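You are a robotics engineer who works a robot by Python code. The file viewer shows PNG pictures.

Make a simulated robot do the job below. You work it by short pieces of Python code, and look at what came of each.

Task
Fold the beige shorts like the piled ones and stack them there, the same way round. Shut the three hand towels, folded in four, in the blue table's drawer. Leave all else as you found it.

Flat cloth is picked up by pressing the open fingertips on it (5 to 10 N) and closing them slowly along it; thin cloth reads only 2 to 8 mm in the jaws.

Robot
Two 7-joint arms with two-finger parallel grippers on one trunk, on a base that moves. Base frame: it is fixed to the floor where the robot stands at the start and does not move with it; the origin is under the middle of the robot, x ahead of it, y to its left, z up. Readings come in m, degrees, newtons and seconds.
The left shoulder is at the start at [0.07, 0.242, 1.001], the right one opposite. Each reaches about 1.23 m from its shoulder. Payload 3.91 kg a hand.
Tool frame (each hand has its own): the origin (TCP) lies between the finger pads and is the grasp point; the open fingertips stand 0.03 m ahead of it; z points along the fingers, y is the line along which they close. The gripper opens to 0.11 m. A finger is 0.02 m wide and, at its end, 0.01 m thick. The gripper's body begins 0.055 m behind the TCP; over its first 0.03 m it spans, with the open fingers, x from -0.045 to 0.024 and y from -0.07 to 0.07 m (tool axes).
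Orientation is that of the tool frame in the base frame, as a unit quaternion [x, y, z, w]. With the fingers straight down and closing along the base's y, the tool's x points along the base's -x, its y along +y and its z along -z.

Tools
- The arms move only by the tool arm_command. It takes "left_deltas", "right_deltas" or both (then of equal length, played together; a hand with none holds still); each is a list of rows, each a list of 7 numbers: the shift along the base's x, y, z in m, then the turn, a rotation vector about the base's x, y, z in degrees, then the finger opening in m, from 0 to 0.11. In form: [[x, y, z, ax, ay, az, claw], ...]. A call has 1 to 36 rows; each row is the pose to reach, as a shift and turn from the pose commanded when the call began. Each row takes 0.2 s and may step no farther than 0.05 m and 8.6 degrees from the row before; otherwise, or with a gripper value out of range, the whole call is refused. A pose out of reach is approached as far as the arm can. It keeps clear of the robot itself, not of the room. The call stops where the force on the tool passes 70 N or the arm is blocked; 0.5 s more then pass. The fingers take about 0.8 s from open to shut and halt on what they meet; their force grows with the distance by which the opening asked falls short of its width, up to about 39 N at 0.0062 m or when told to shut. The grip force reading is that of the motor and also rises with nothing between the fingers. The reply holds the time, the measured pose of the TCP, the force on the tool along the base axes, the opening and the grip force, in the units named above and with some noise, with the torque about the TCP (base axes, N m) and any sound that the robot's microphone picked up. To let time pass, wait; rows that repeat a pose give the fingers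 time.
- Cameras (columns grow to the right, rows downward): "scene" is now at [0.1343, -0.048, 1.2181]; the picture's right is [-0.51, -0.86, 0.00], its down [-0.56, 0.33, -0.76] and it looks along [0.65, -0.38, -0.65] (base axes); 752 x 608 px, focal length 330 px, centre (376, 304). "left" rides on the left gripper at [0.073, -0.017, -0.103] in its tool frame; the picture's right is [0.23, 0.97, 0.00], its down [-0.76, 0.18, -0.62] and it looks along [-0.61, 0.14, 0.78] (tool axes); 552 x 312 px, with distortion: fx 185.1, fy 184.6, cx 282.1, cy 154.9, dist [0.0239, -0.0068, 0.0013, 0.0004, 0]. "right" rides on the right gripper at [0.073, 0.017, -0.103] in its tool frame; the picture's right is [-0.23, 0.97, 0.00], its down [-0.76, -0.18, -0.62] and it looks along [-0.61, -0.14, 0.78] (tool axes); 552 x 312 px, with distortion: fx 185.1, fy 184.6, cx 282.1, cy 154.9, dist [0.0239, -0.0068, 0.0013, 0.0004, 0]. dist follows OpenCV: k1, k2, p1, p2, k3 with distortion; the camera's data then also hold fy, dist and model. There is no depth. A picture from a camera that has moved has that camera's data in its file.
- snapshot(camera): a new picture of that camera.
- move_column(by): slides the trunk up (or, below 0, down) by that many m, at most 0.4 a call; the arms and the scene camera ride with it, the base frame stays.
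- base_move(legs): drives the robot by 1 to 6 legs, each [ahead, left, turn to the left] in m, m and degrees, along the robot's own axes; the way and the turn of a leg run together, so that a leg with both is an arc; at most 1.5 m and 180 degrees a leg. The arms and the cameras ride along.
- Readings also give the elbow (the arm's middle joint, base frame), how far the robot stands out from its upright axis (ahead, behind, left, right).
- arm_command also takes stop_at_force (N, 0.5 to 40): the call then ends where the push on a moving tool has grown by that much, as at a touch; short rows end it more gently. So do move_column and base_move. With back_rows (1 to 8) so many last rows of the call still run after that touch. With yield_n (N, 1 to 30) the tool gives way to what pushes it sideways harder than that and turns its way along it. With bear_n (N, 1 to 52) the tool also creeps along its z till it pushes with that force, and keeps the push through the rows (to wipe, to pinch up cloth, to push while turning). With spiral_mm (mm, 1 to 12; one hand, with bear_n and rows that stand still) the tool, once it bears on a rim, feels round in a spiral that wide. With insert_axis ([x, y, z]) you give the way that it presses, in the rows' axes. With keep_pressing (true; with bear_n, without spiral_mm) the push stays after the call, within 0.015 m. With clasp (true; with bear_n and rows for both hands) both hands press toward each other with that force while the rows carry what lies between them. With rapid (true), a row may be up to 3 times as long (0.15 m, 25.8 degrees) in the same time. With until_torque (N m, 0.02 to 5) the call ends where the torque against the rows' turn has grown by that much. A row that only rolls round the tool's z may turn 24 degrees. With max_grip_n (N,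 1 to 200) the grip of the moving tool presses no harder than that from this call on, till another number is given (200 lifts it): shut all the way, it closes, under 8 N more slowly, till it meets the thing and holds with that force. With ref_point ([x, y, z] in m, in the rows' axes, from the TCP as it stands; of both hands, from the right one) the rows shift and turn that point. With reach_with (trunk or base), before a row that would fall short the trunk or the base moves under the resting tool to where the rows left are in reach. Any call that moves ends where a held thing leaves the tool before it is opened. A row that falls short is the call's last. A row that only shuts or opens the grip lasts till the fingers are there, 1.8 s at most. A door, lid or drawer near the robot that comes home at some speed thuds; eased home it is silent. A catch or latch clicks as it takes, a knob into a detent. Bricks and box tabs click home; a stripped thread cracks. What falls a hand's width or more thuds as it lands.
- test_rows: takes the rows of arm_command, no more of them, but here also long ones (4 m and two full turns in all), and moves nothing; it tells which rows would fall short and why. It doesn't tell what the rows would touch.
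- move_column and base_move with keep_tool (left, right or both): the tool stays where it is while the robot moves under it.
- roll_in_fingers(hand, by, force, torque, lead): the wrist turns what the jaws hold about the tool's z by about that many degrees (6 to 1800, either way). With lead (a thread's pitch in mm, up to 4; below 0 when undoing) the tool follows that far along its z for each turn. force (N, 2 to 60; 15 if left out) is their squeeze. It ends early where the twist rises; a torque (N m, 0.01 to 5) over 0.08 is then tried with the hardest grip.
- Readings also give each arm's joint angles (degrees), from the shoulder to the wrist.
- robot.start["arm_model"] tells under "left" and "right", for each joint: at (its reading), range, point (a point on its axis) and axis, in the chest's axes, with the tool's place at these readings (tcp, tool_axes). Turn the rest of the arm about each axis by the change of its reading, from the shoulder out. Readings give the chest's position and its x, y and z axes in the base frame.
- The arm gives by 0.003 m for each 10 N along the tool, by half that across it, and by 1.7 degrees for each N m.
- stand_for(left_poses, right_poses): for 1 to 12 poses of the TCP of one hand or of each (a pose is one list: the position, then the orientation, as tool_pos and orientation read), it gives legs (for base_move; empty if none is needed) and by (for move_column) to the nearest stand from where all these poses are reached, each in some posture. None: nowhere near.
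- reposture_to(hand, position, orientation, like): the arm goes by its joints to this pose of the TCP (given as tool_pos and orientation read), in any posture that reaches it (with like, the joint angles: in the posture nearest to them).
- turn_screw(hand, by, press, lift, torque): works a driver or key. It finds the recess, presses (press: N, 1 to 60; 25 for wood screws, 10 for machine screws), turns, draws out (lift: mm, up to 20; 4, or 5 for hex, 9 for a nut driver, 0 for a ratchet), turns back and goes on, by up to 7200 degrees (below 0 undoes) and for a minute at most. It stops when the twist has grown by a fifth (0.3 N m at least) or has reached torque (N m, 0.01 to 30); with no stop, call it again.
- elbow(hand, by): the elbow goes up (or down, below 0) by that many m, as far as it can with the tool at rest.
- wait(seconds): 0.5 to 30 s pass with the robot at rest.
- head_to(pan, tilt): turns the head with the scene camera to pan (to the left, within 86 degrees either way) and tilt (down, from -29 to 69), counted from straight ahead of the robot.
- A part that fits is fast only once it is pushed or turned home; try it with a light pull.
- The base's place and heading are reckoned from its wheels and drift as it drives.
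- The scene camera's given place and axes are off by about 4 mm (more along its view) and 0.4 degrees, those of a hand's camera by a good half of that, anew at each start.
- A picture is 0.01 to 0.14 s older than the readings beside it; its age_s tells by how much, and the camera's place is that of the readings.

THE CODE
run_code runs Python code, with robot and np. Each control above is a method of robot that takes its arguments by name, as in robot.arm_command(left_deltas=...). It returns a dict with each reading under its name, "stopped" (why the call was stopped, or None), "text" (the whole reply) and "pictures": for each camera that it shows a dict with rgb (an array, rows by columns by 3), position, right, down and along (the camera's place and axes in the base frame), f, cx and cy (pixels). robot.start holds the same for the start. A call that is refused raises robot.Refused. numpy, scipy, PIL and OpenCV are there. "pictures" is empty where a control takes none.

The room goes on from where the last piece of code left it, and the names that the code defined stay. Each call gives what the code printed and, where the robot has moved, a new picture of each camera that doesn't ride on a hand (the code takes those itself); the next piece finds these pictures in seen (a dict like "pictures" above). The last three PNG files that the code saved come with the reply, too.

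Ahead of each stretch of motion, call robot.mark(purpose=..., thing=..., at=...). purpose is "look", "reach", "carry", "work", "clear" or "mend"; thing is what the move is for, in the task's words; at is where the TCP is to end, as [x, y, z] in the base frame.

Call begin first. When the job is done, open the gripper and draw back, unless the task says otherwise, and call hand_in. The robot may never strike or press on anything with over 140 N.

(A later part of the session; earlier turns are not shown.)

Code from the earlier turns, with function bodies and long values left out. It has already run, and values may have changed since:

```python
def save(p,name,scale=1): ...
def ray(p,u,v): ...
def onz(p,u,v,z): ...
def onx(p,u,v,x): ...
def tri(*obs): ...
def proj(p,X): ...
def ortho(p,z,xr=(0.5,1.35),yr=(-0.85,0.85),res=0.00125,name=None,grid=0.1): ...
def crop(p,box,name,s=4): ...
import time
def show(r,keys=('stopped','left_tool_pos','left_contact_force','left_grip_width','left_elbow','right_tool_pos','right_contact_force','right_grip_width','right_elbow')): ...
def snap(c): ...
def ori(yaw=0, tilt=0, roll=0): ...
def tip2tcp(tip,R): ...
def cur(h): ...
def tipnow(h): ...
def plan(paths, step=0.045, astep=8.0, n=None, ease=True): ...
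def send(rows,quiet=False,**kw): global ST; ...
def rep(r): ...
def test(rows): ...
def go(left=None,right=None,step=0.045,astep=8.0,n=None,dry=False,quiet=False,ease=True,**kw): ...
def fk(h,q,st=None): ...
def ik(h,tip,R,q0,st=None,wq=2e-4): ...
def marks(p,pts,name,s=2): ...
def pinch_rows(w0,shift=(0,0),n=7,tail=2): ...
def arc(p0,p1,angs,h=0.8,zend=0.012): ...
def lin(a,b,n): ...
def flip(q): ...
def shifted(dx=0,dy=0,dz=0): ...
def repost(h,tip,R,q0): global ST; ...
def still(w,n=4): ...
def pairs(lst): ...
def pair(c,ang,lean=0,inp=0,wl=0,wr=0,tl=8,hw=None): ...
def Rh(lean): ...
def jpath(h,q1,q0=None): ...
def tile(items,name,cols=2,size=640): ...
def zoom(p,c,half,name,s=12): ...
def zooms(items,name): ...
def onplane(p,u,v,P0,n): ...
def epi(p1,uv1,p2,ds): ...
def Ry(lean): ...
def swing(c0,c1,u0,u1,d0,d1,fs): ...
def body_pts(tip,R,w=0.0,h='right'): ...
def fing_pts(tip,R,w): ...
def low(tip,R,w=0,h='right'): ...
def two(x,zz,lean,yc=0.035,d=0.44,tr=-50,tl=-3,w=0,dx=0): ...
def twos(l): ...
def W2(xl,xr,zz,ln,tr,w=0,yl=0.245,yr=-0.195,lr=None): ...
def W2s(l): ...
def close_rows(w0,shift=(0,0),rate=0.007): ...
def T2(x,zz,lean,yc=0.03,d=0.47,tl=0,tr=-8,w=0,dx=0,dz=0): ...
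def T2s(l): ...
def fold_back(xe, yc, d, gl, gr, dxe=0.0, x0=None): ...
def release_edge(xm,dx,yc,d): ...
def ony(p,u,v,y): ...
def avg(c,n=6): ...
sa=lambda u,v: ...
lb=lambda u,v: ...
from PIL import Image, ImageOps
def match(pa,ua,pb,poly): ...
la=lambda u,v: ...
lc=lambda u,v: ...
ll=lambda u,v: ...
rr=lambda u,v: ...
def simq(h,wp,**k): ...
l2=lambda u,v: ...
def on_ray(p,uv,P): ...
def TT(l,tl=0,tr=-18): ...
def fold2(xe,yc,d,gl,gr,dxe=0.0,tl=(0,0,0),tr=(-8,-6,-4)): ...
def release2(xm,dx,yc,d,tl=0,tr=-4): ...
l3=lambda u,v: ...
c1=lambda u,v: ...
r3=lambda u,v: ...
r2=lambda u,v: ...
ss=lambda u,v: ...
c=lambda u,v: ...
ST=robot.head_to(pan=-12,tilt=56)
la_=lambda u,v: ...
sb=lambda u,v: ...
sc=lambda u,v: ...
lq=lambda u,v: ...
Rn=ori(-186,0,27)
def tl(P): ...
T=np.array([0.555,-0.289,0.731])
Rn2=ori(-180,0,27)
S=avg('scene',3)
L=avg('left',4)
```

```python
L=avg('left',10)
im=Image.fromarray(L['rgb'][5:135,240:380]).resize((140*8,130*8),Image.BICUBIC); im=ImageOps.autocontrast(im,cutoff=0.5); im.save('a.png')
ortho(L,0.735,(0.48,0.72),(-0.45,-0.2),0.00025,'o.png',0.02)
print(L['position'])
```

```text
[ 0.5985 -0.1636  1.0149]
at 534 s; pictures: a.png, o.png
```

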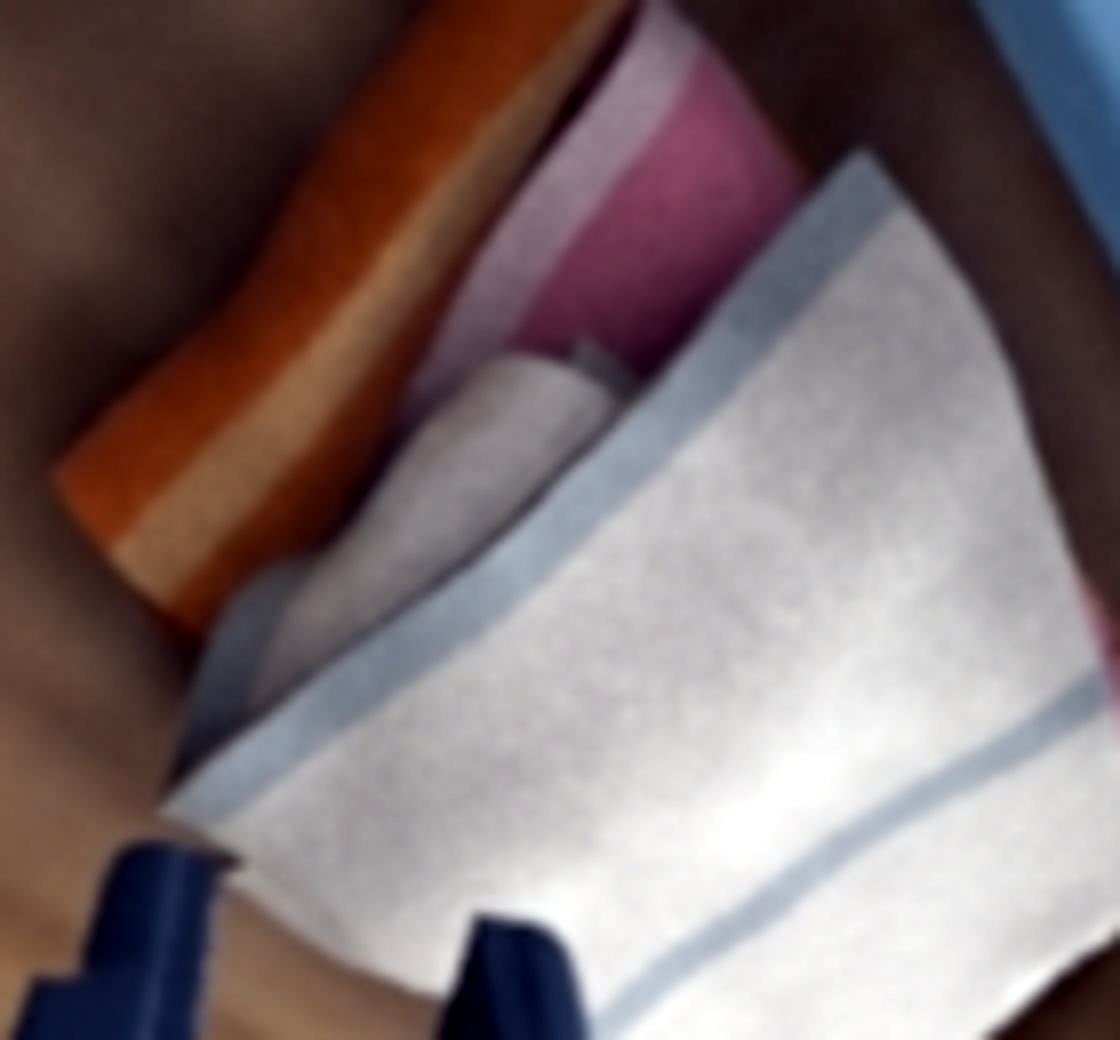

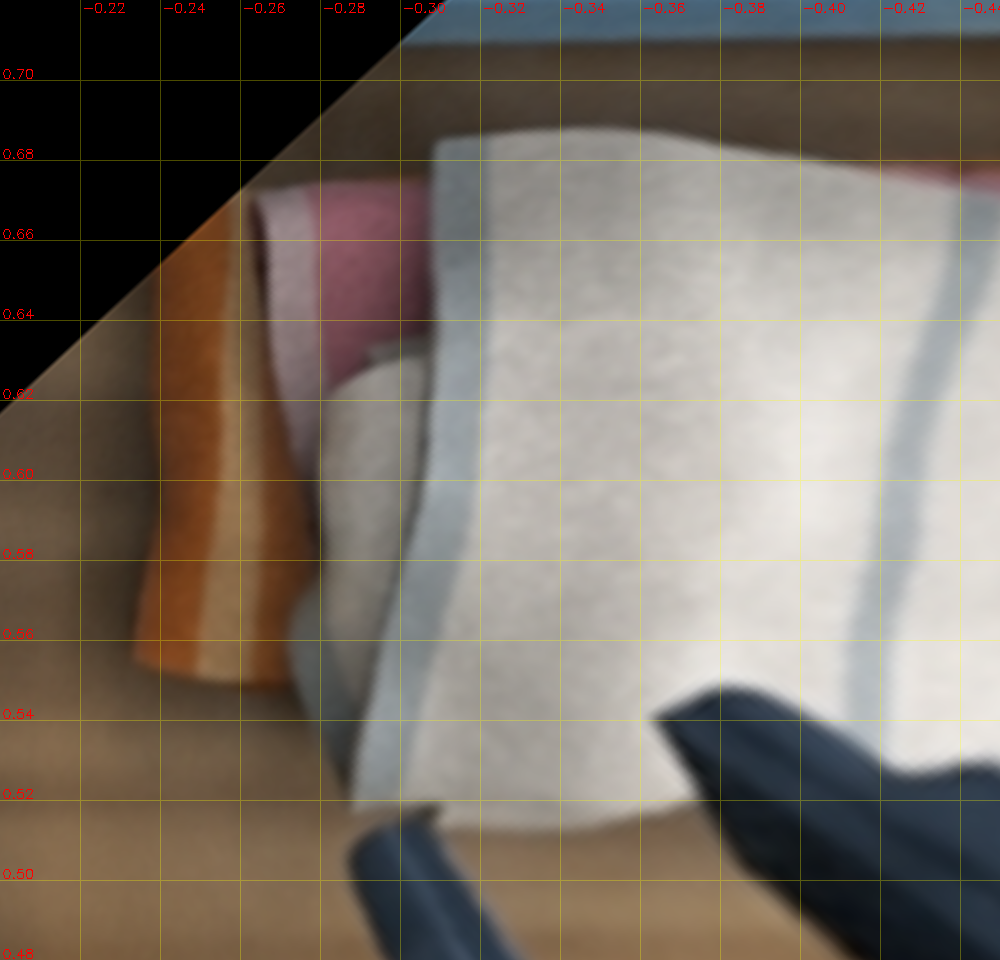

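```python
Lc=L
Rp=ori(-180,0,44)
wp=[([0.62,-0.255,0.83],ori(-168,0,32),0.03),([0.655,-0.285,0.768],Rp,0.03)]
print([low(p,R_,w_,'left') for p,R_,w_ in wp], low(np.array([0.655,-0.332,0.751]),Rp,0.03,'left'))
bp=body_pts(np.array([0.655,-0.332,0.751]),Rp,0.03,'left'); print(bp.round(3))
t=go(left=wp+[([0.655,-0.332,0.751],Rp,0.03)],dry=True); print(t['text'][:200])
```

```text
[(np.float64(0.865), np.float64(0.817)), (np.float64(0.781), np.float64(0.751))] (np.float64(0.764), np.float64(0.734))
[[ 0.629 -0.223  0.764]
 [ 0.629 -0.174  0.814]
 [ 0.629 -0.323  0.861]
 [ 0.629 -0.275  0.911]
 [ 0.679 -0.223  0.764]
 [ 0.679 -0.174  0.814]
 [ 0.679 -0.323  0.861]
 [ 0.679 -0.275  0.911]
 [ 0.61  -0.259  0.798]
 [ 0.61  -0.234  0.823]
 [ 0.61  -0.287  0.826]
 [ 0.61  -0.263  0.851]
 [ 0.71  -0.197  0.84 ]
 [ 0.71  -0.22   0.817]
 [ 0.71  -0.223  0.865]
 [ 0.71  -0.246  0.842]
 [ 0.746 -0.197  0.84 ]
 [ 0.746 -0.22   0.817]
 [ 0.746 -0.223  0.865]
 [ 0.746 -0.246  0.842]
 [ 0.705 -0.179  0.909]
 [ 0.699 -0.196  0.926]
 [ 0.682 -0.209  0.938]
 [ 0.659 -0.215  0.944]
 [ 0.634 -0.212  0.941]
 [ 0.615 -0.201  0.93 ]
 [ 0.606 -0.184  0.914]
 [ 0.608 -0.167  0.897]
 [ 0.622 -0.152  0.883]
 [ 0.644 -0.144  0.875]
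 [ 0.669 -0.145  0.876]
 [ 0.69  -0.154  0.885]
 [ 0.703 -0.169  0.9  ]]
7 rows
TEST every row is in reach
every row is in reach
at 534 s; pictures: scene
```

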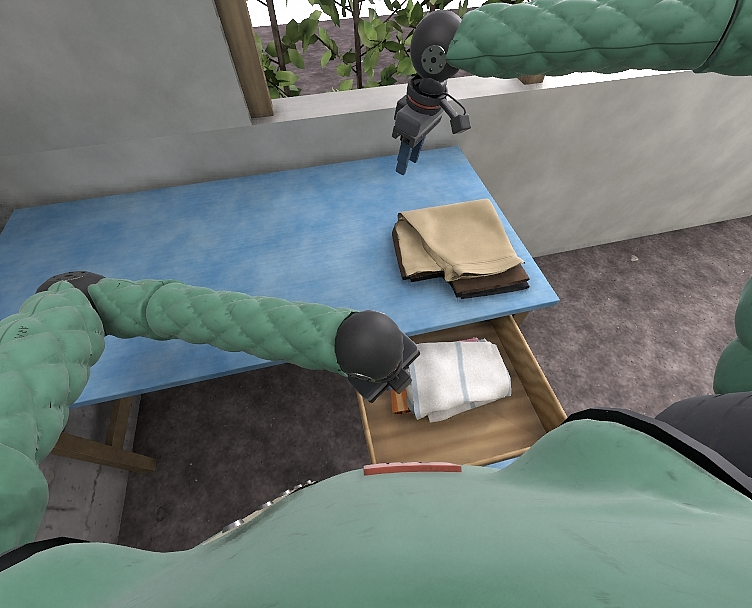

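```python
Rp=ori(-180,0,40)
robot.mark(purpose='mend',thing='hand towels',at=[0.655,-0.312,0.774])
go(left=[([0.62,-0.26,0.835],ori(-168,0,30),0.032),([0.654,-0.287,0.777],Rp,0.032)],step=0.03)
S=avg('scene',2); L=avg('left',5); save(L,'l.png',2); crop(L,(200,0,400,160),'a.png',5)
```

```text
t535.8 stop=None
  l tip [0.6545, -0.2872, 0.7761] F [-0.4, 0.9, -1.6] w 0.0315 g 0 el [0.692, 0.347, 1.031]
  r tip [0.9501, -0.3605, 1.0592] F [-0.5, 0.5, 0.1] w 0.0409 g 0 el [0.635, -0.798, 1.358]
   ["left joints allow a turn about the tool's z of: [180.0, -310.0]"]
at 536 s; pictures: scene, l.png, a.png
```

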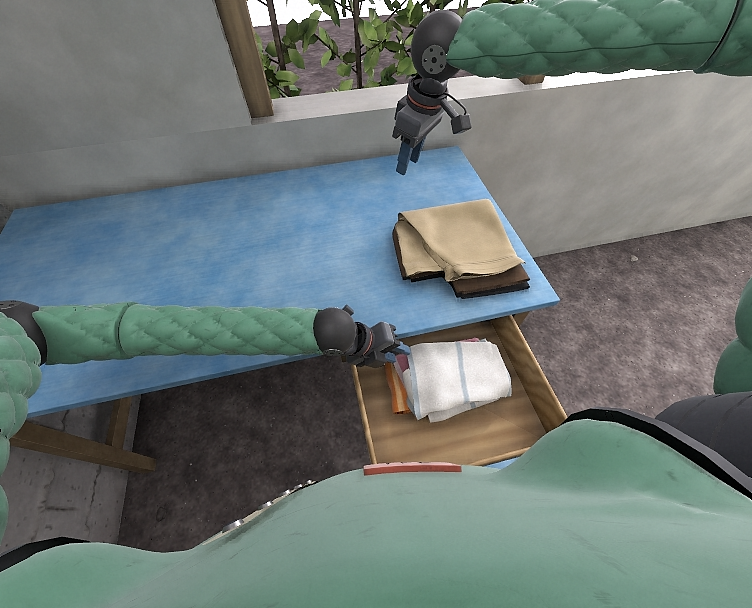

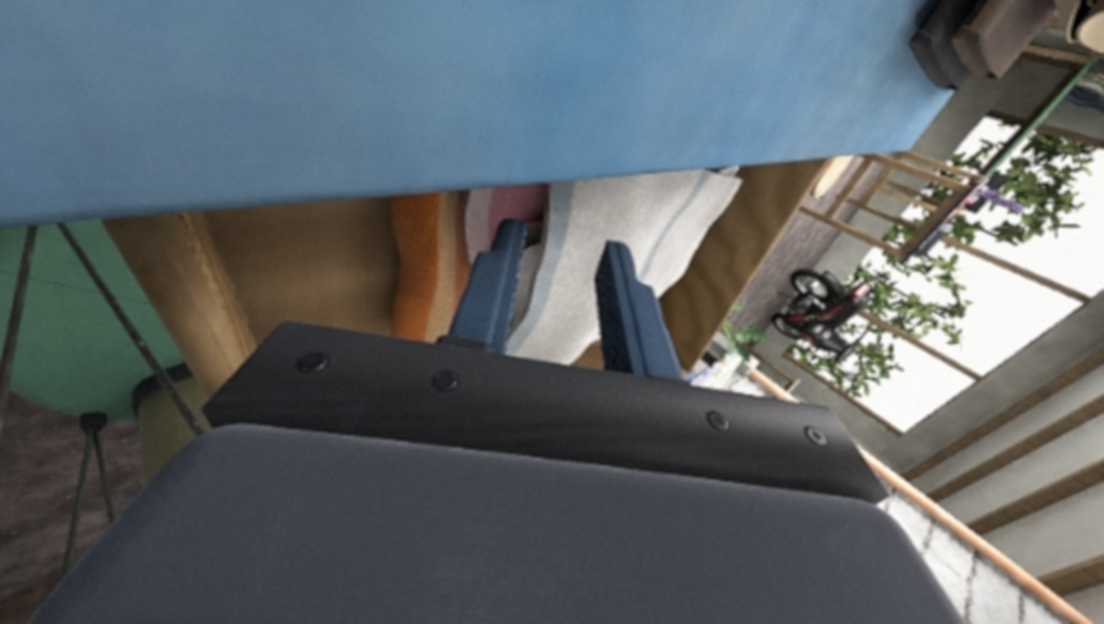

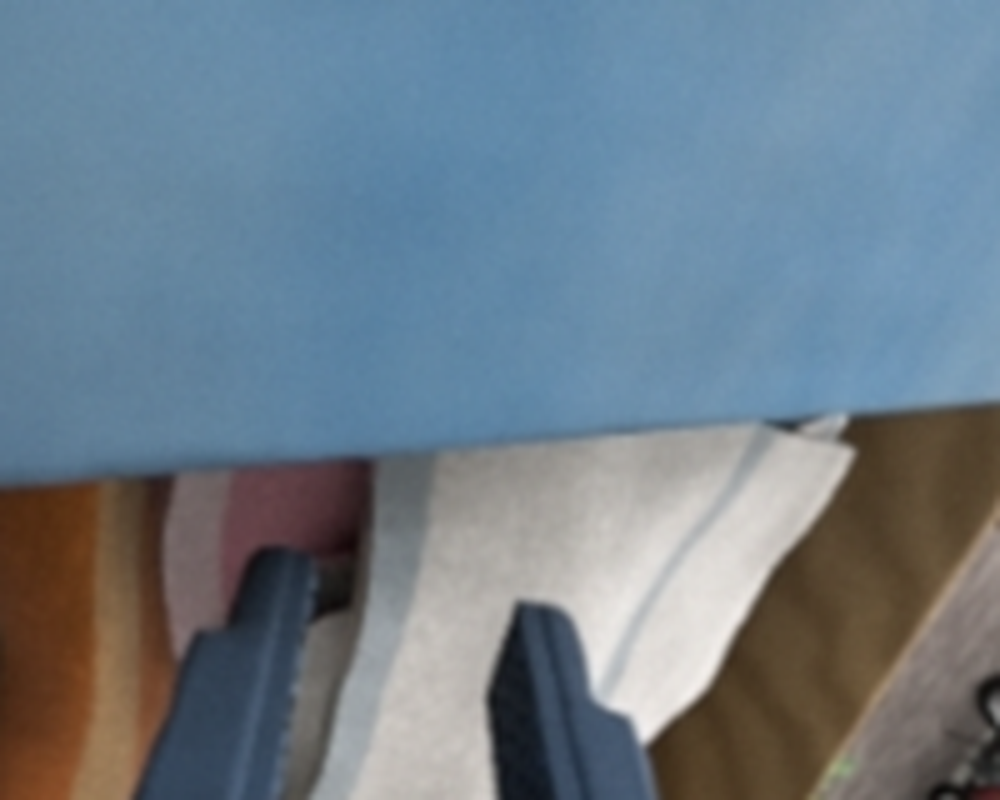

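```python
la5=lambda u,v:(200+u/5,v/5); lc8=lambda u,v:(240+u/8,5+v/8)
edge=[lc8(*q) for q in [(863,148),(760,258),(650,378),(560,478),(460,575),(350,665),(165,812)]]
for q in [(374,465),(371,520),(365,590),(350,680),(325,770)]: print('white',match(L,la5(*q),Lc,edge))
pst=[lc8(*q) for q in [(703,55),(640,150),(570,245),(520,330)]]
for q in [(231,475),(222,540),(224,600)]: print('pink stripe',match(L,la5(*q),Lc,pst))
print('white far corner',tri((Lc,*lc8(863,148)),(S,406.3,348.5)))
crop(S,(380,325,450,385),'s.png',14)
```

```text
white (array([ 0.6629, -0.309 ,  0.7355]), np.float64(0.0), array([335. ,  37.2]))
white (array([ 0.6549, -0.3053,  0.7421]), np.float64(0.0001), array([331.3,  41.2]))
white (array([ 0.6439, -0.3015,  0.7488]), np.float64(0.0001), array([325.8,  47.2]))
white (array([ 0.6255, -0.2992,  0.7525]), np.float64(0.0), array([316. ,  58.1]))
white (array([ 0.602 , -0.2979,  0.7524]), np.float64(0.0001), array([303.3,  71.2]))
pink stripe (array([ 0.6582, -0.2833,  0.726 ]), np.float64(0.0), array([319.4,  24.5]))
pink stripe (array([ 0.6411, -0.2876,  0.7189]), np.float64(0.0), array([310.4,  37. ]))
pink stripe (array([ 0.6294, -0.2877,  0.7228]), np.float64(0.0004), array([305.8,  44.8]))
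white far corner (array([ 0.6872, -0.3145,  0.7262]), [0.0007, 0.0007])
at 536 s; pictures: s.png
```

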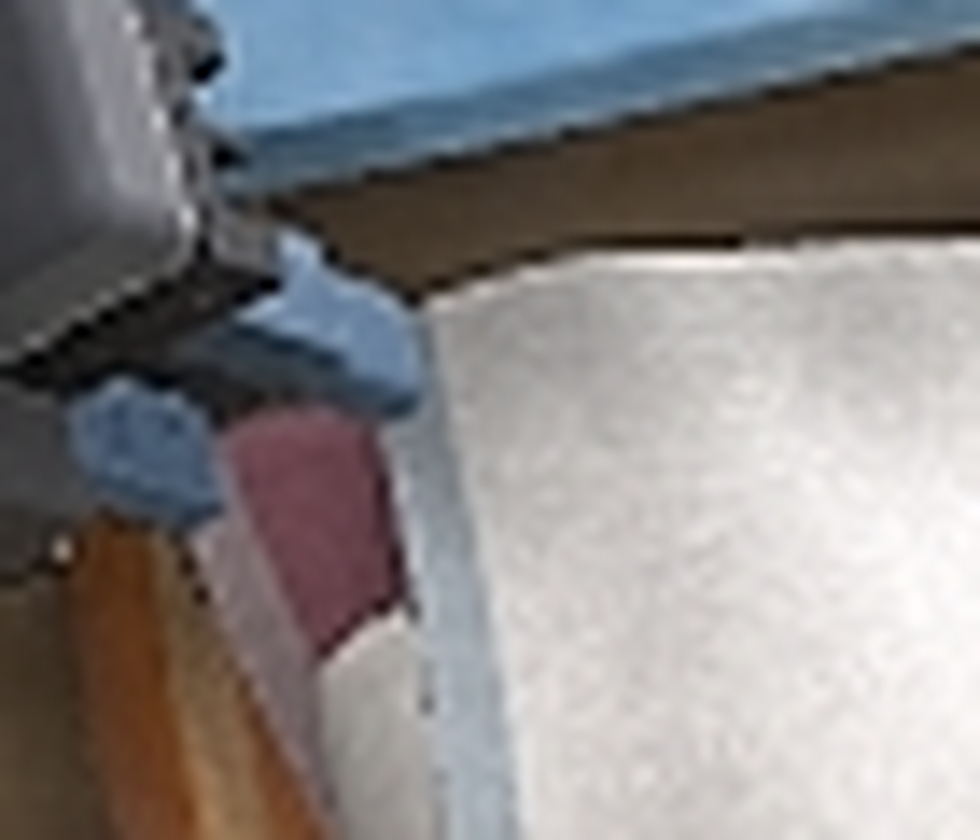

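```python
Rp=ori(-180,0,36)
go(left=[([0.650,-0.311,0.7455],Rp,0.04),([0.650,-0.328,0.744],Rp,0.04)],step=0.014,quiet=True)
L=snap('left'); crop(L,(200,40,400,190),'a.png',5)
send({'left':[[0,0,0.002,0,0,0,0.02],[0,0,0.005,0,0,0,0.0],[0,0,0.005,0,0,0,0.0],[0,0,0.005,0,0,0,0.0]]})
L=avg('left',2); S=snap('scene'); crop(L,(200,40,400,190),'b.png',5); crop(S,(340,280,620,480),'s.png',4)
```

```text
t538.0 stop=None
  l tip [0.6495, -0.3276, 0.749] F [-0.3, 1.3, -1.4] w 0.0026 g 39 el [0.709, 0.294, 1.012]
  r tip [0.9501, -0.3607, 1.0592] F [-0.6, 0.3, 0.1] w 0.0409 g 0 el [0.635, -0.798, 1.358]
   ["left joints allow a turn about the tool's z of: [180.0, -290.0]"]
at 538 s; pictures: scene, a.png, b.png, s.png
```

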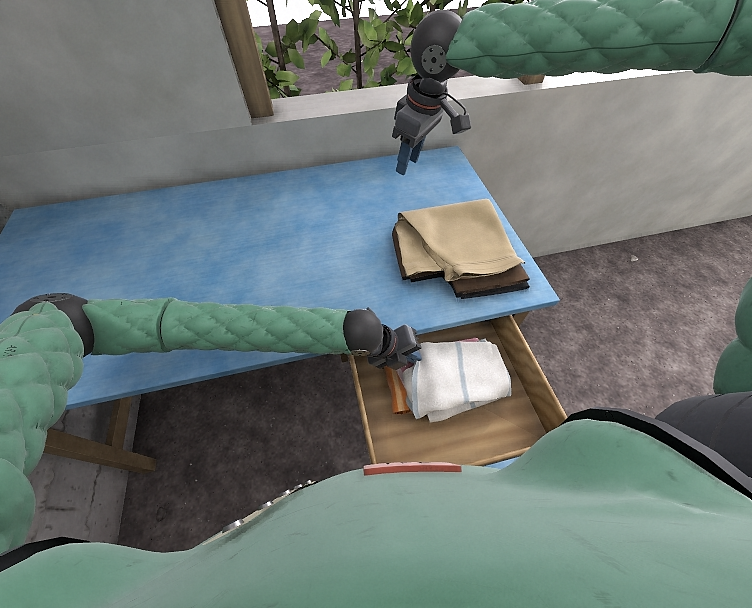

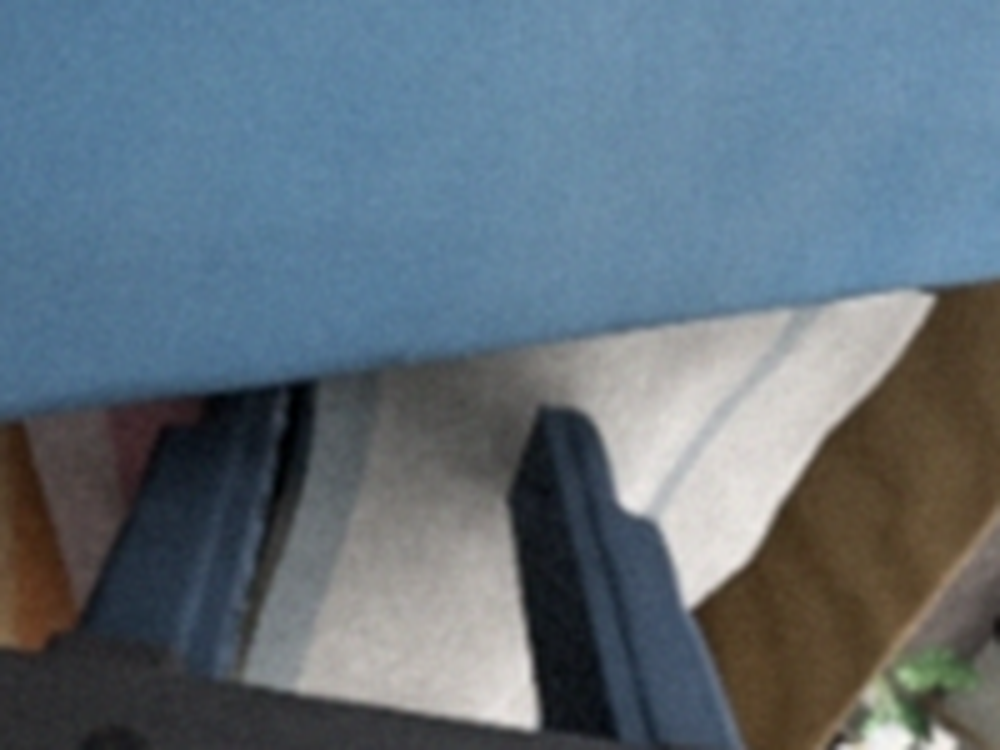

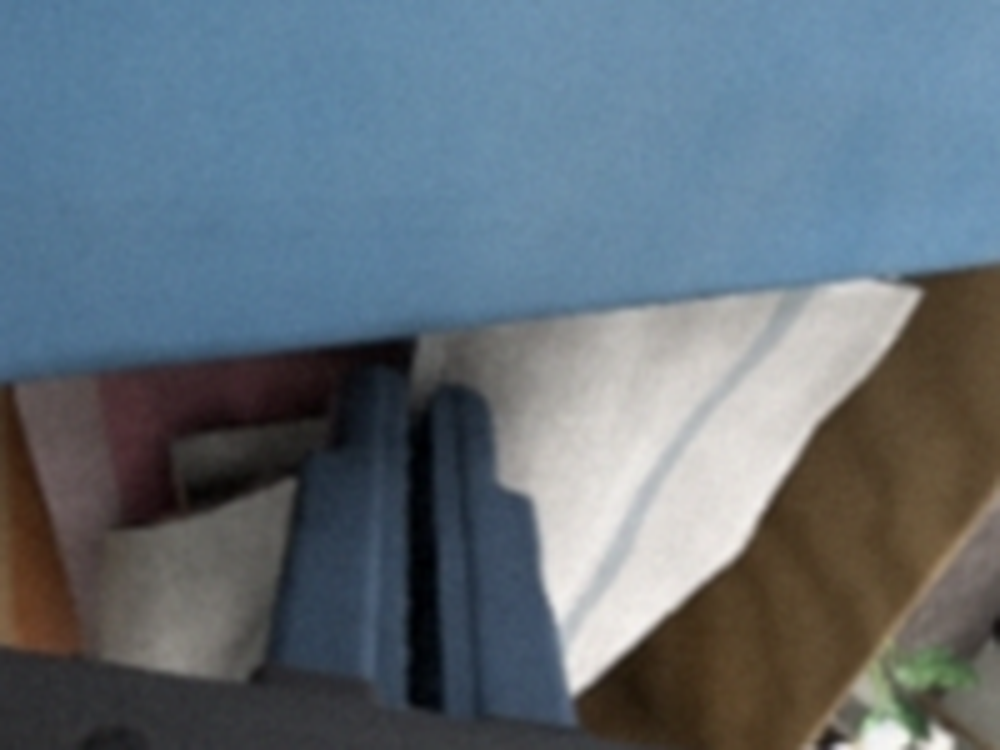

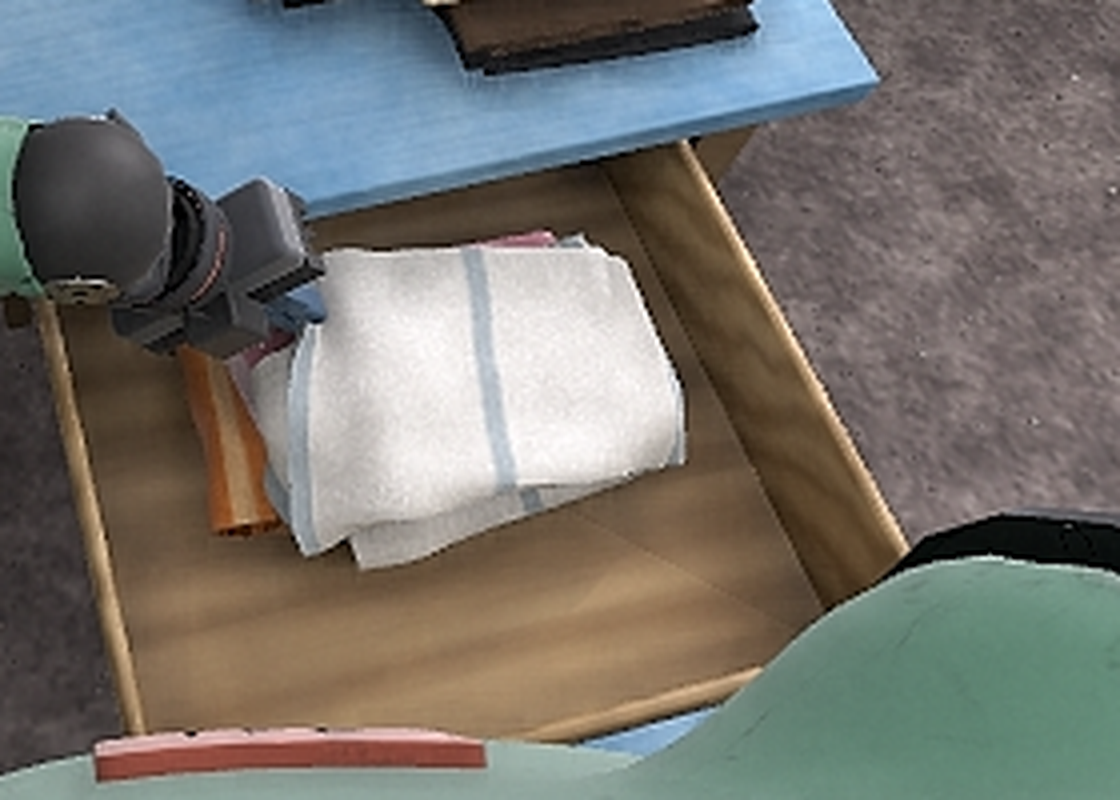

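```python
import inspect
print(tipnow('left'),tipnow('right'))
ps=snap('scene'); pl=snap('left')
save(ps,'s.png',1.5); save(pl,'l.png',2)
```

```text
[ 0.64952437 -0.32762568  0.7489968 ] [ 0.95008572 -0.36067639  1.05918647]
at 538 s; pictures: s.png, l.png
```

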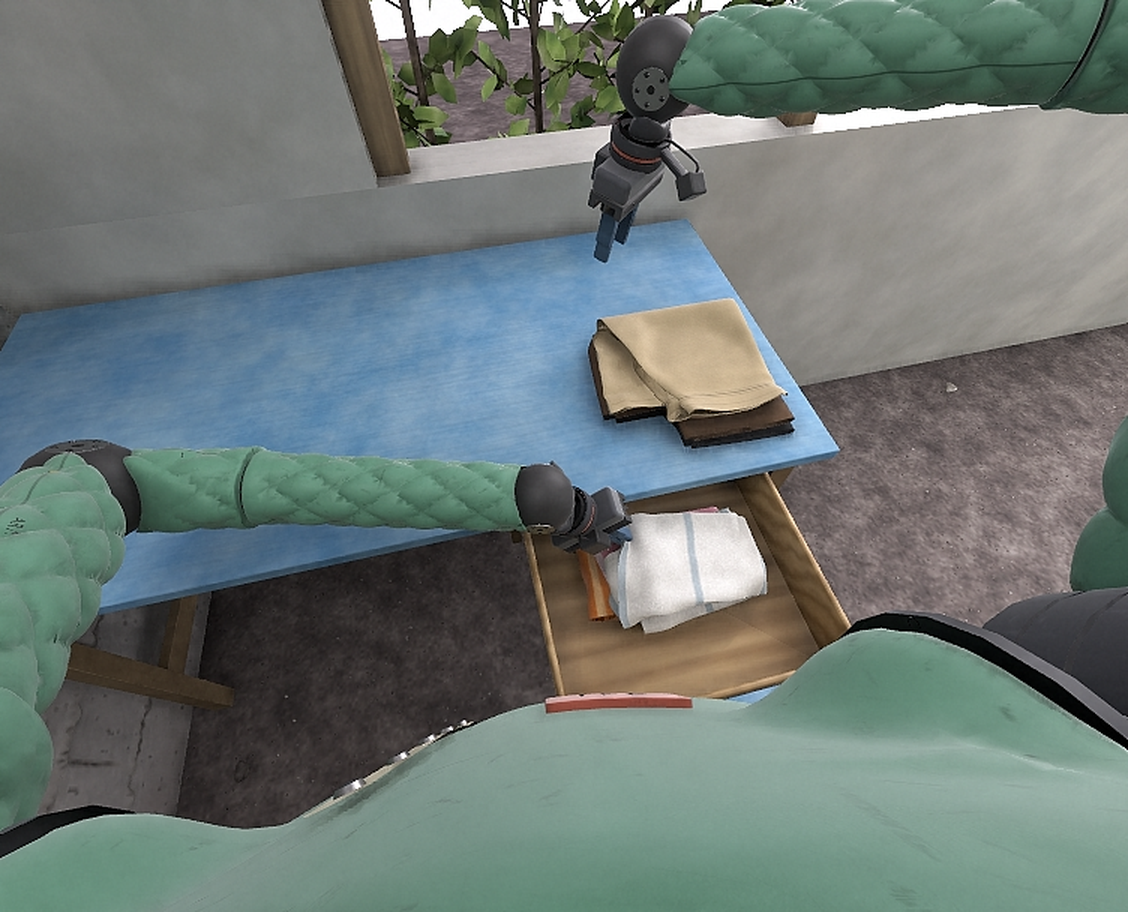

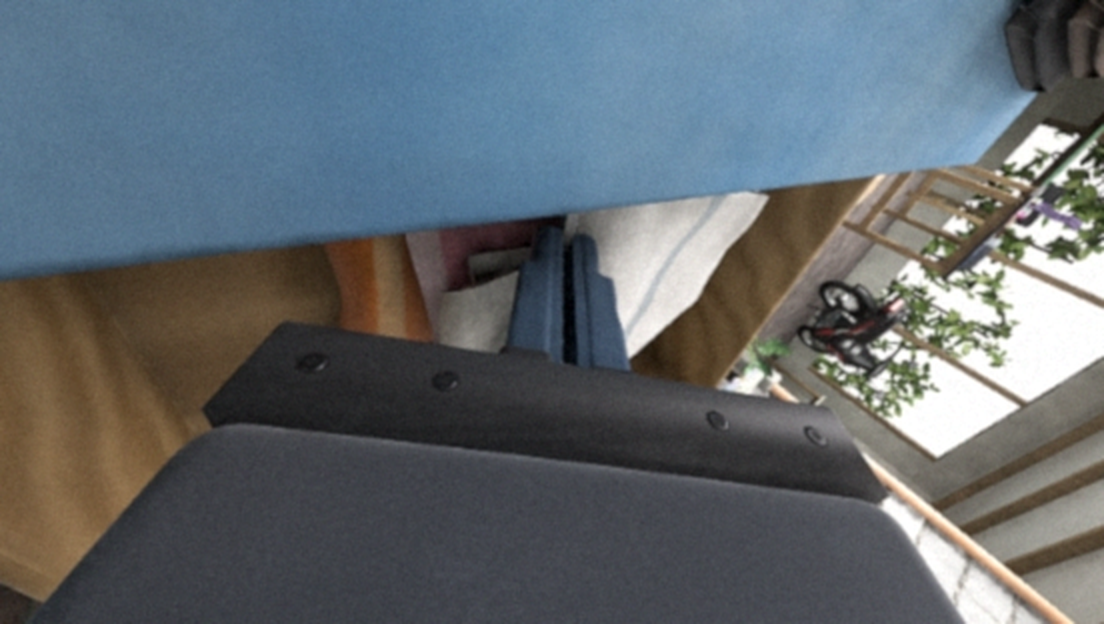

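```python
for k in ST:
    if 'elbow' in k or 'joint' in k: print(k,ST[k])
lp=[([0.645,-0.335,0.80],ori(-180,0,33),0),([0.63,-0.39,0.90],ori(-180,0,28),0),([0.61,-0.42,1.05],ori(-180,0,25),0)]
t=go(lp,step=0.03,dry=True); print(t['text'][:500])
lp2=lp+[([0.62,-0.34,1.28],ori(-170,0,20),0),([0.68,-0.22,1.42],ori(-150,0,10),0),([0.82,-0.10,1.45],ori(-120,0,0),0),([1.0,-0.04,1.45],ori(-90,0,0),0)]
t=go(lp2,step=0.045,dry=True); print(t['text'][:800])
simq('left',lp2,step=0.045,astep=8,n=None,ease=True)
```

```text
left_joint angles [58.7, 25.3, -103.5, 120.8, 42.4, -48.0, -75.1]
left_elbow [0.709, 0.294, 1.012]
right_joint angles [104.1, 52.5, -107.4, 114.5, 92.0, -70.7, 16.4]
right_elbow [0.635, -0.798, 1.358]
left joints allow a turn about the tool's z of [180.0, -290.0]
11 rows
TEST every row is in reach
every row is in reach
29 rows
TEST every row is in reach
every row is in reach
[  61.   24. -103.  122.   45.  -52.  -74.] 0.0 [0.73 0.28 1.03]
[  63.   23. -102.  124.   48.  -56.  -72.] 0.0 [0.74 0.27 1.04]
[  65.   20. -100.  125.   50.  -59.  -70.] 0.0 [0.76 0.25 1.06]
[ 67.  17. -99. 125.  53. -63. -68.] 0.0 [0.77 0.22 1.07]
[ 69.  14. -97. 125.  56. -66. -66.] 0.0 [0.78 0.19 1.09]
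[ 72.  12. -95. 126.  59. -69. -64.] 0.0 [0.8  0.17 1.11]
[ 74.  10. -92. 126.  63. -72. -62.] 0.0 [0.81 0.15 1.14]
[ 77.   8. -89. 127.  67. -74. -61.] 0.0 [0.81 0.13 1.16]
[ 80.   7. -86. 127.  71. -77. -60.] 0.0 [0.82 0.12 1.19]
[ 82.   6. -83. 127.  75. -79. -58.] 0.0 [0.82 0.12 1.21]
[ 85.   6. -79. 128.  80. -82. -56.] 0.0 [0.83 0.12 1.24]
[ 88.   7. -75. 128.  84. -85. -54.] 0.0 [0.83 0.13 1.27]
[ 91.   8. -71. 128.  89. -87. -52.] 0.0 [0.83 0.14 1.3 ]
[ 93.  10. -68. 128.  94. -90. -51.] 0.0 [0.82 0.15 1.33]
[ 96.  11. -65. 127.  99. -93. -49.] 0.0 [0.82 0.17 1.35]
[ 99.  13. -62. 126. 104. -96. -47.] 0.0 [0.81 0.19 1.38]
[ 102.   15.  -61.  123.  109. -100.  -45.] 0.0 [0.8  0.21 1.41]
[ 104.   18.  -60.  121.  112. -103.  -44.] 0.0 [0.79 0.23 1.42]
[ 105.   21.  -60.  119.  114. -106.  -43.] 0.0 [0.78 0.26 1.43]
[ 106.   24.  -61.  117.  116. -108.  -40.] 0.0 [0.77 0.28 1.44]
[ 107.   26.  -62.  114.  117. -110.  -39.] 0.0 [0.76 0.31 1.44]
[ 107.   29.  -64.  111.  117. -113.  -37.] 0.0 [0.75 0.33 1.44]
[ 107.   30.  -66.  107.  116. -115.  -36.] 0.0 [0.75 0.34 1.44]
[ 108.   31.  -68.  104.  115. -115.  -35.] 0.0 [0.74 0.35 1.44]
[ 109.   32.  -70.  100.  113. -115.  -34.] 0.0 [0.74 0.35 1.45]
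[ 109.   32.  -72.   97.  111. -115.  -33.] 0.0 [0.73 0.35 1.45]
[ 109.   31.  -74.   93.  109. -115.  -32.] 0.0 [0.74 0.35 1.45]
[ 110.   31.  -75.   88.  108. -115.  -31.] 0.0 [0.74 0.34 1.45]
[ 110.   29.  -77.   84.  106. -114.  -30.] 0.0 [0.74 0.33 1.46]
at 538 s; pictures: scene
```

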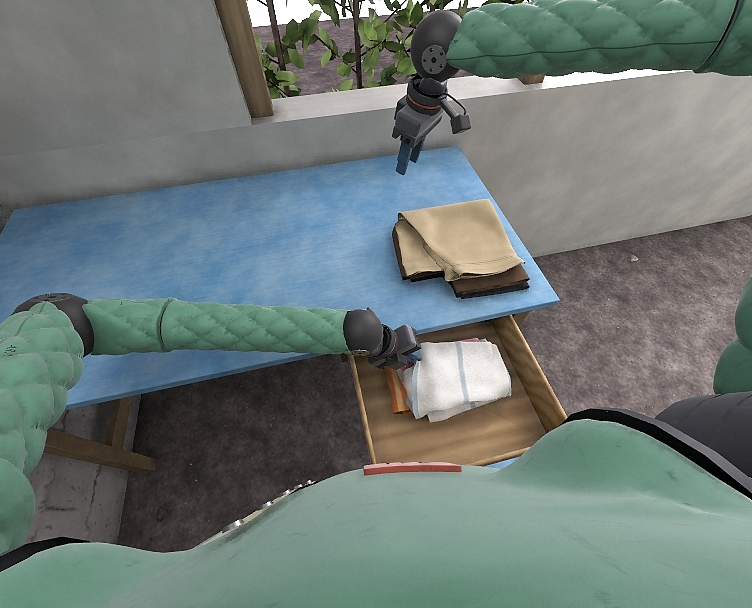

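```python
robot.mark(purpose='mend',thing='hand towels',at=[0.61,-0.41,1.08])
r=go(lp,step=0.03)
ps=snap('scene'); crop(ps,(300,200,600,470),'s.png',4); save(snap('left'),'l.png',2)
```

```text
t540.7 stop=None
  l tip [0.6099, -0.4208, 1.0505] F [-0.4, 0.7, -1.6] w 0.0025 g 39 el [0.817, 0.123, 1.1899]
  r tip [0.95, -0.3607, 1.0592] F [-0.2, 0.2, 0.0] w 0.0409 g 0 el [0.636, -0.797, 1.359]
   ["left joints allow a turn about the tool's z of: [120.0, -250.0]"]
at 541 s; pictures: scene, s.png, l.png
```

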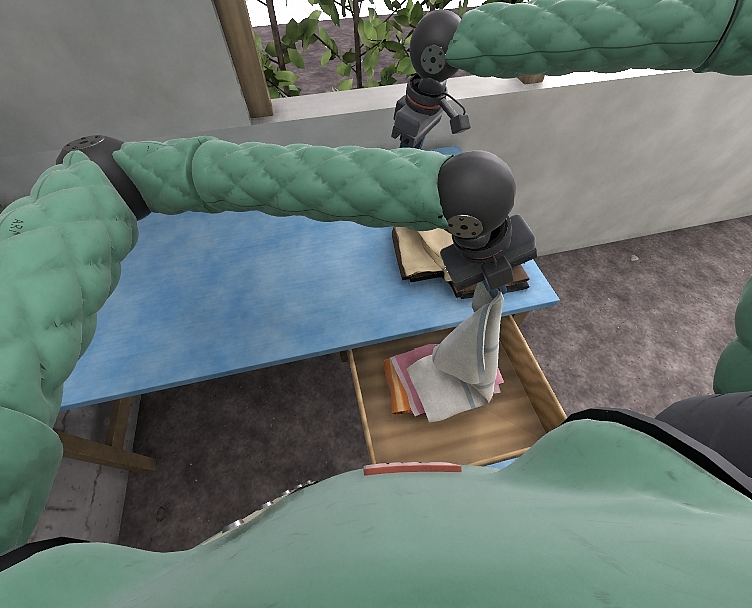

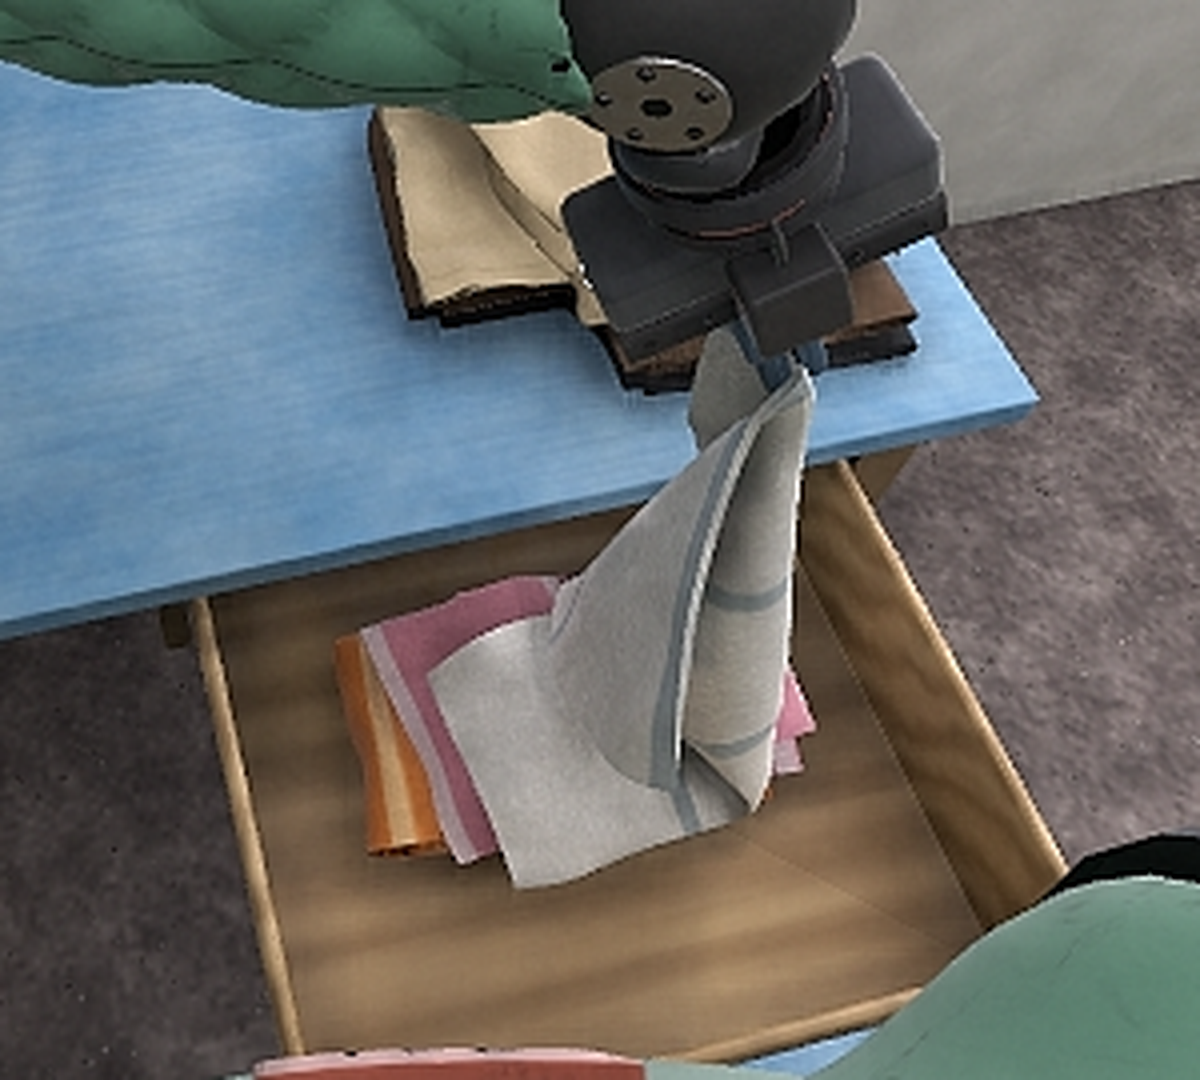

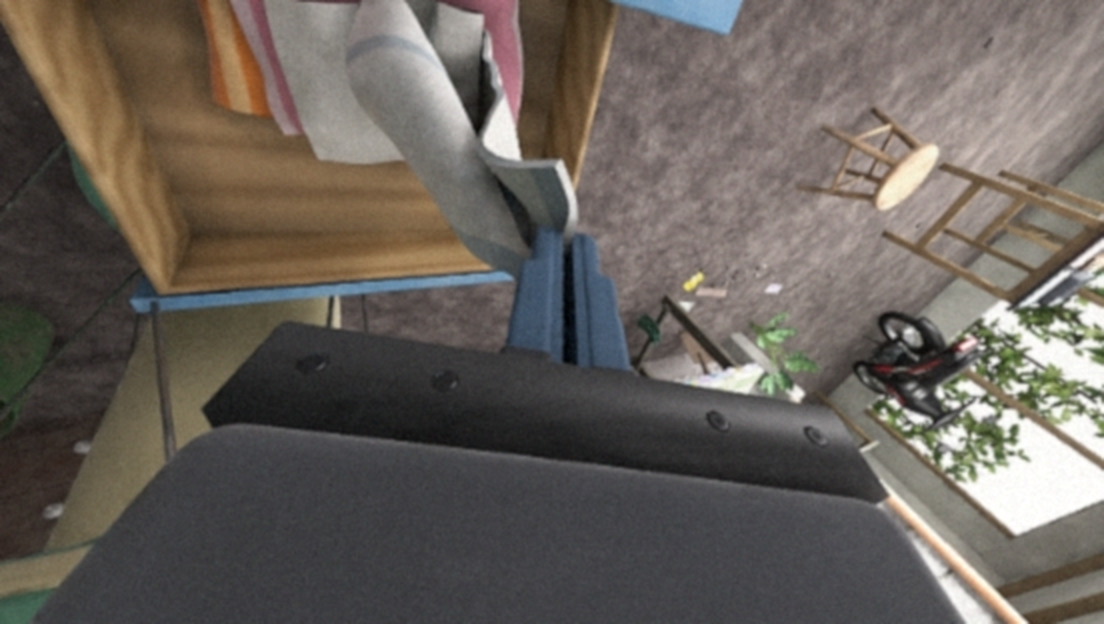

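```python
lp=[([0.605,-0.39,1.20],ori(-178,0,23),0),([0.61,-0.35,1.33],ori(-170,0,20),0),([0.67,-0.23,1.43],ori(-150,0,12),0),([0.82,-0.10,1.45],ori(-120,0,2),0),([1.0,-0.04,1.45],ori(-90,0,0),0)]
t=go(lp,step=0.035,dry=True); print(t['text'][:300])
if 'every row' in t['text']:
    robot.mark(purpose='mend',thing='hand towels',at=[1.0,-0.04,1.45])
    r=go(lp,step=0.035)
    time.sleep(2.5)
    ps=snap('scene'); crop(ps,(340,290,580,470),'s.png',5); save(snap('right'),'r.png',2)
```

```text
25 rows
TEST every row is in reach
every row is in reach
t548.1 stop=None
  l tip [0.9996, -0.0392, 1.45] F [0.1, 0.3, -1.1] w 0.0025 g 39 el [0.695, 0.342, 1.532]
  r tip [0.9496, -0.3604, 1.0596] F [-0.2, 0.4, 0.1] w 0.0409 g 0 el [0.634, -0.799, 1.358]
   ["left joints allow a turn about the tool's z of: [140.0, -230.0]"]
at 551 s; pictures: scene, s.png, r.png
```

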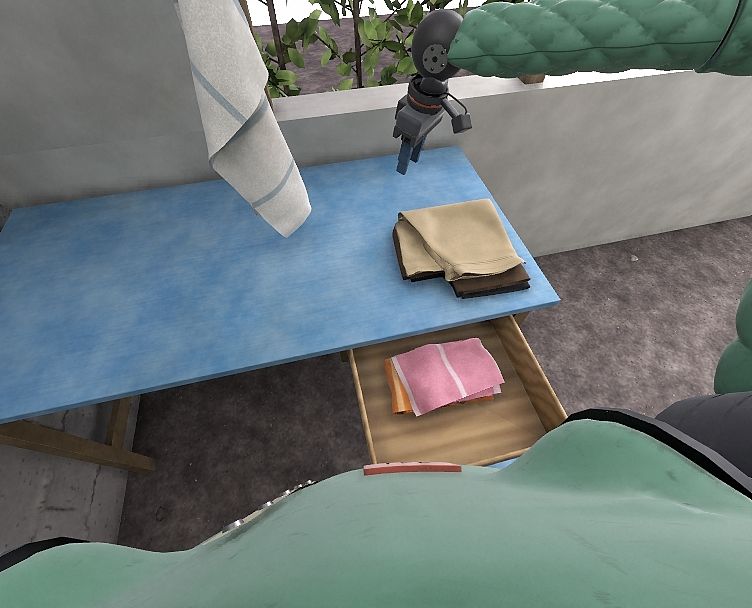

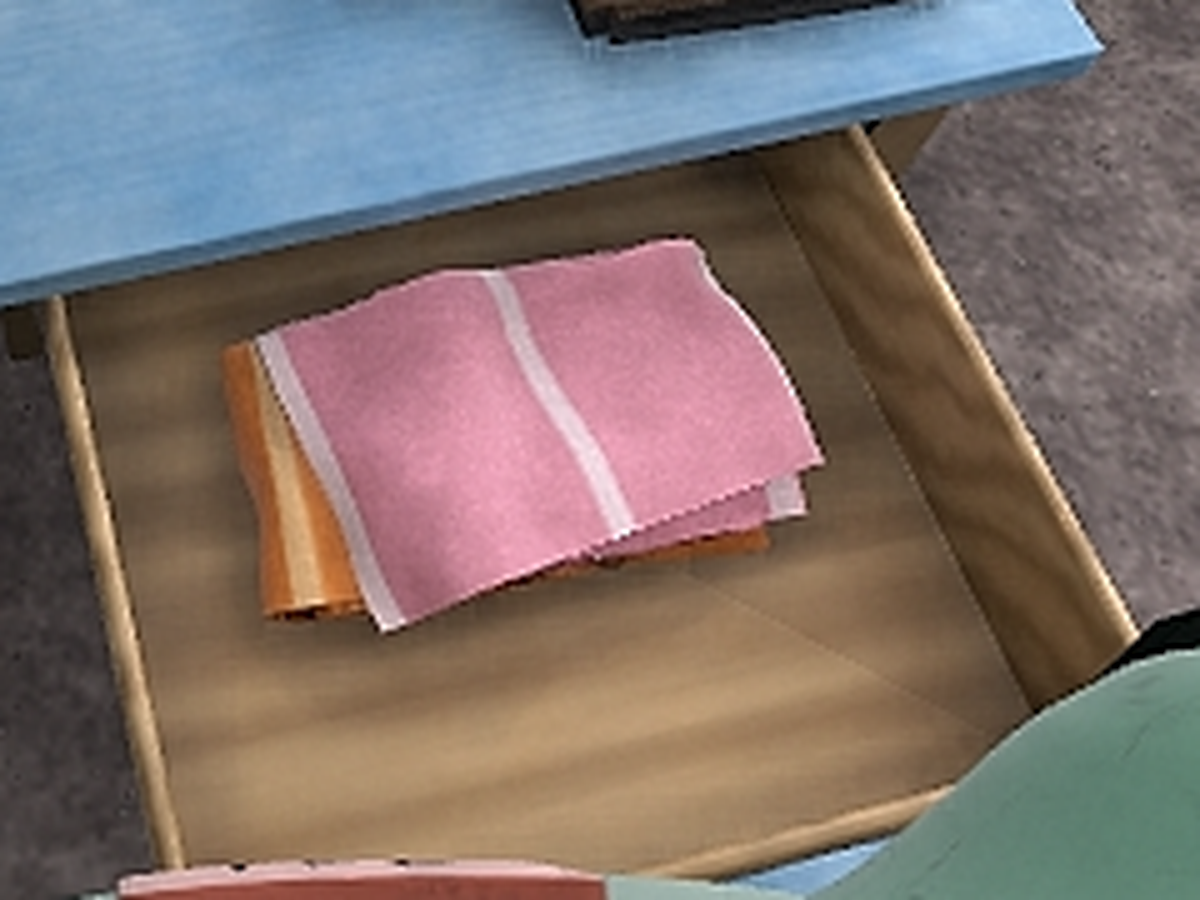

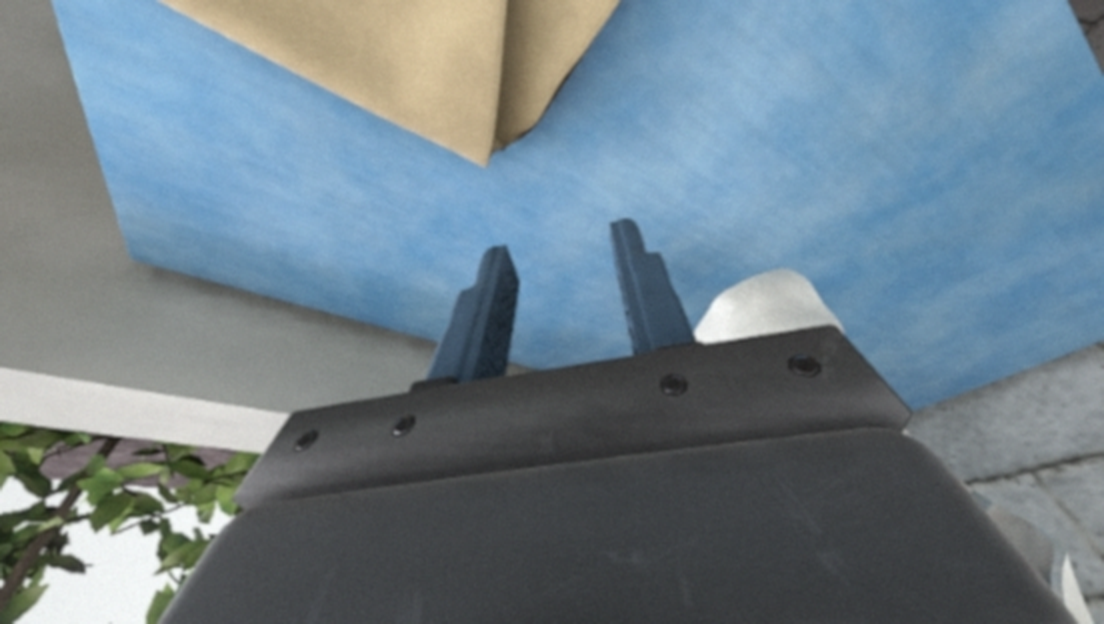

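```python
robot.mark(purpose='reach',thing='hand towels',at=[0.955,-0.30,1.06])
t=go(right=[([0.955,-0.30,1.05],ori(72,62),0.034)],dry=True); print(t['text'][:200])
r=go(right=[([0.955,-0.30,1.05],ori(72,62),0.034)])
robot.mark(purpose='look',thing='hand towels',at=[0.955,-0.30,1.05])
ST=robot.head_to(pan=12,tilt=38)
ps=snap('scene'); pr=snap('right'); pl=snap('left')
crop(ps,(260,60,520,440),'s.png',3); save(pr,'r.png',2); save(pl,'l.png',2)
```

```text
8 rows
TEST every row is in reach
every row is in reach
t553.7 stop=None
  l tip [1.0001, -0.0399, 1.4492] F [-0.3, 0.4, -1.3] w 0.0025 g 39 el [0.695, 0.343, 1.531]
  r tip [0.9552, -0.2992, 1.0496] F [0.6, 0.1, 0.5] w 0.0349 g 0 el [0.558, -0.856, 1.227]
   ["right joints allow a turn about the tool's z of: [250.0, -130.0]"]
at 555 s; pictures: scene, s.png, r.png, l.png
```

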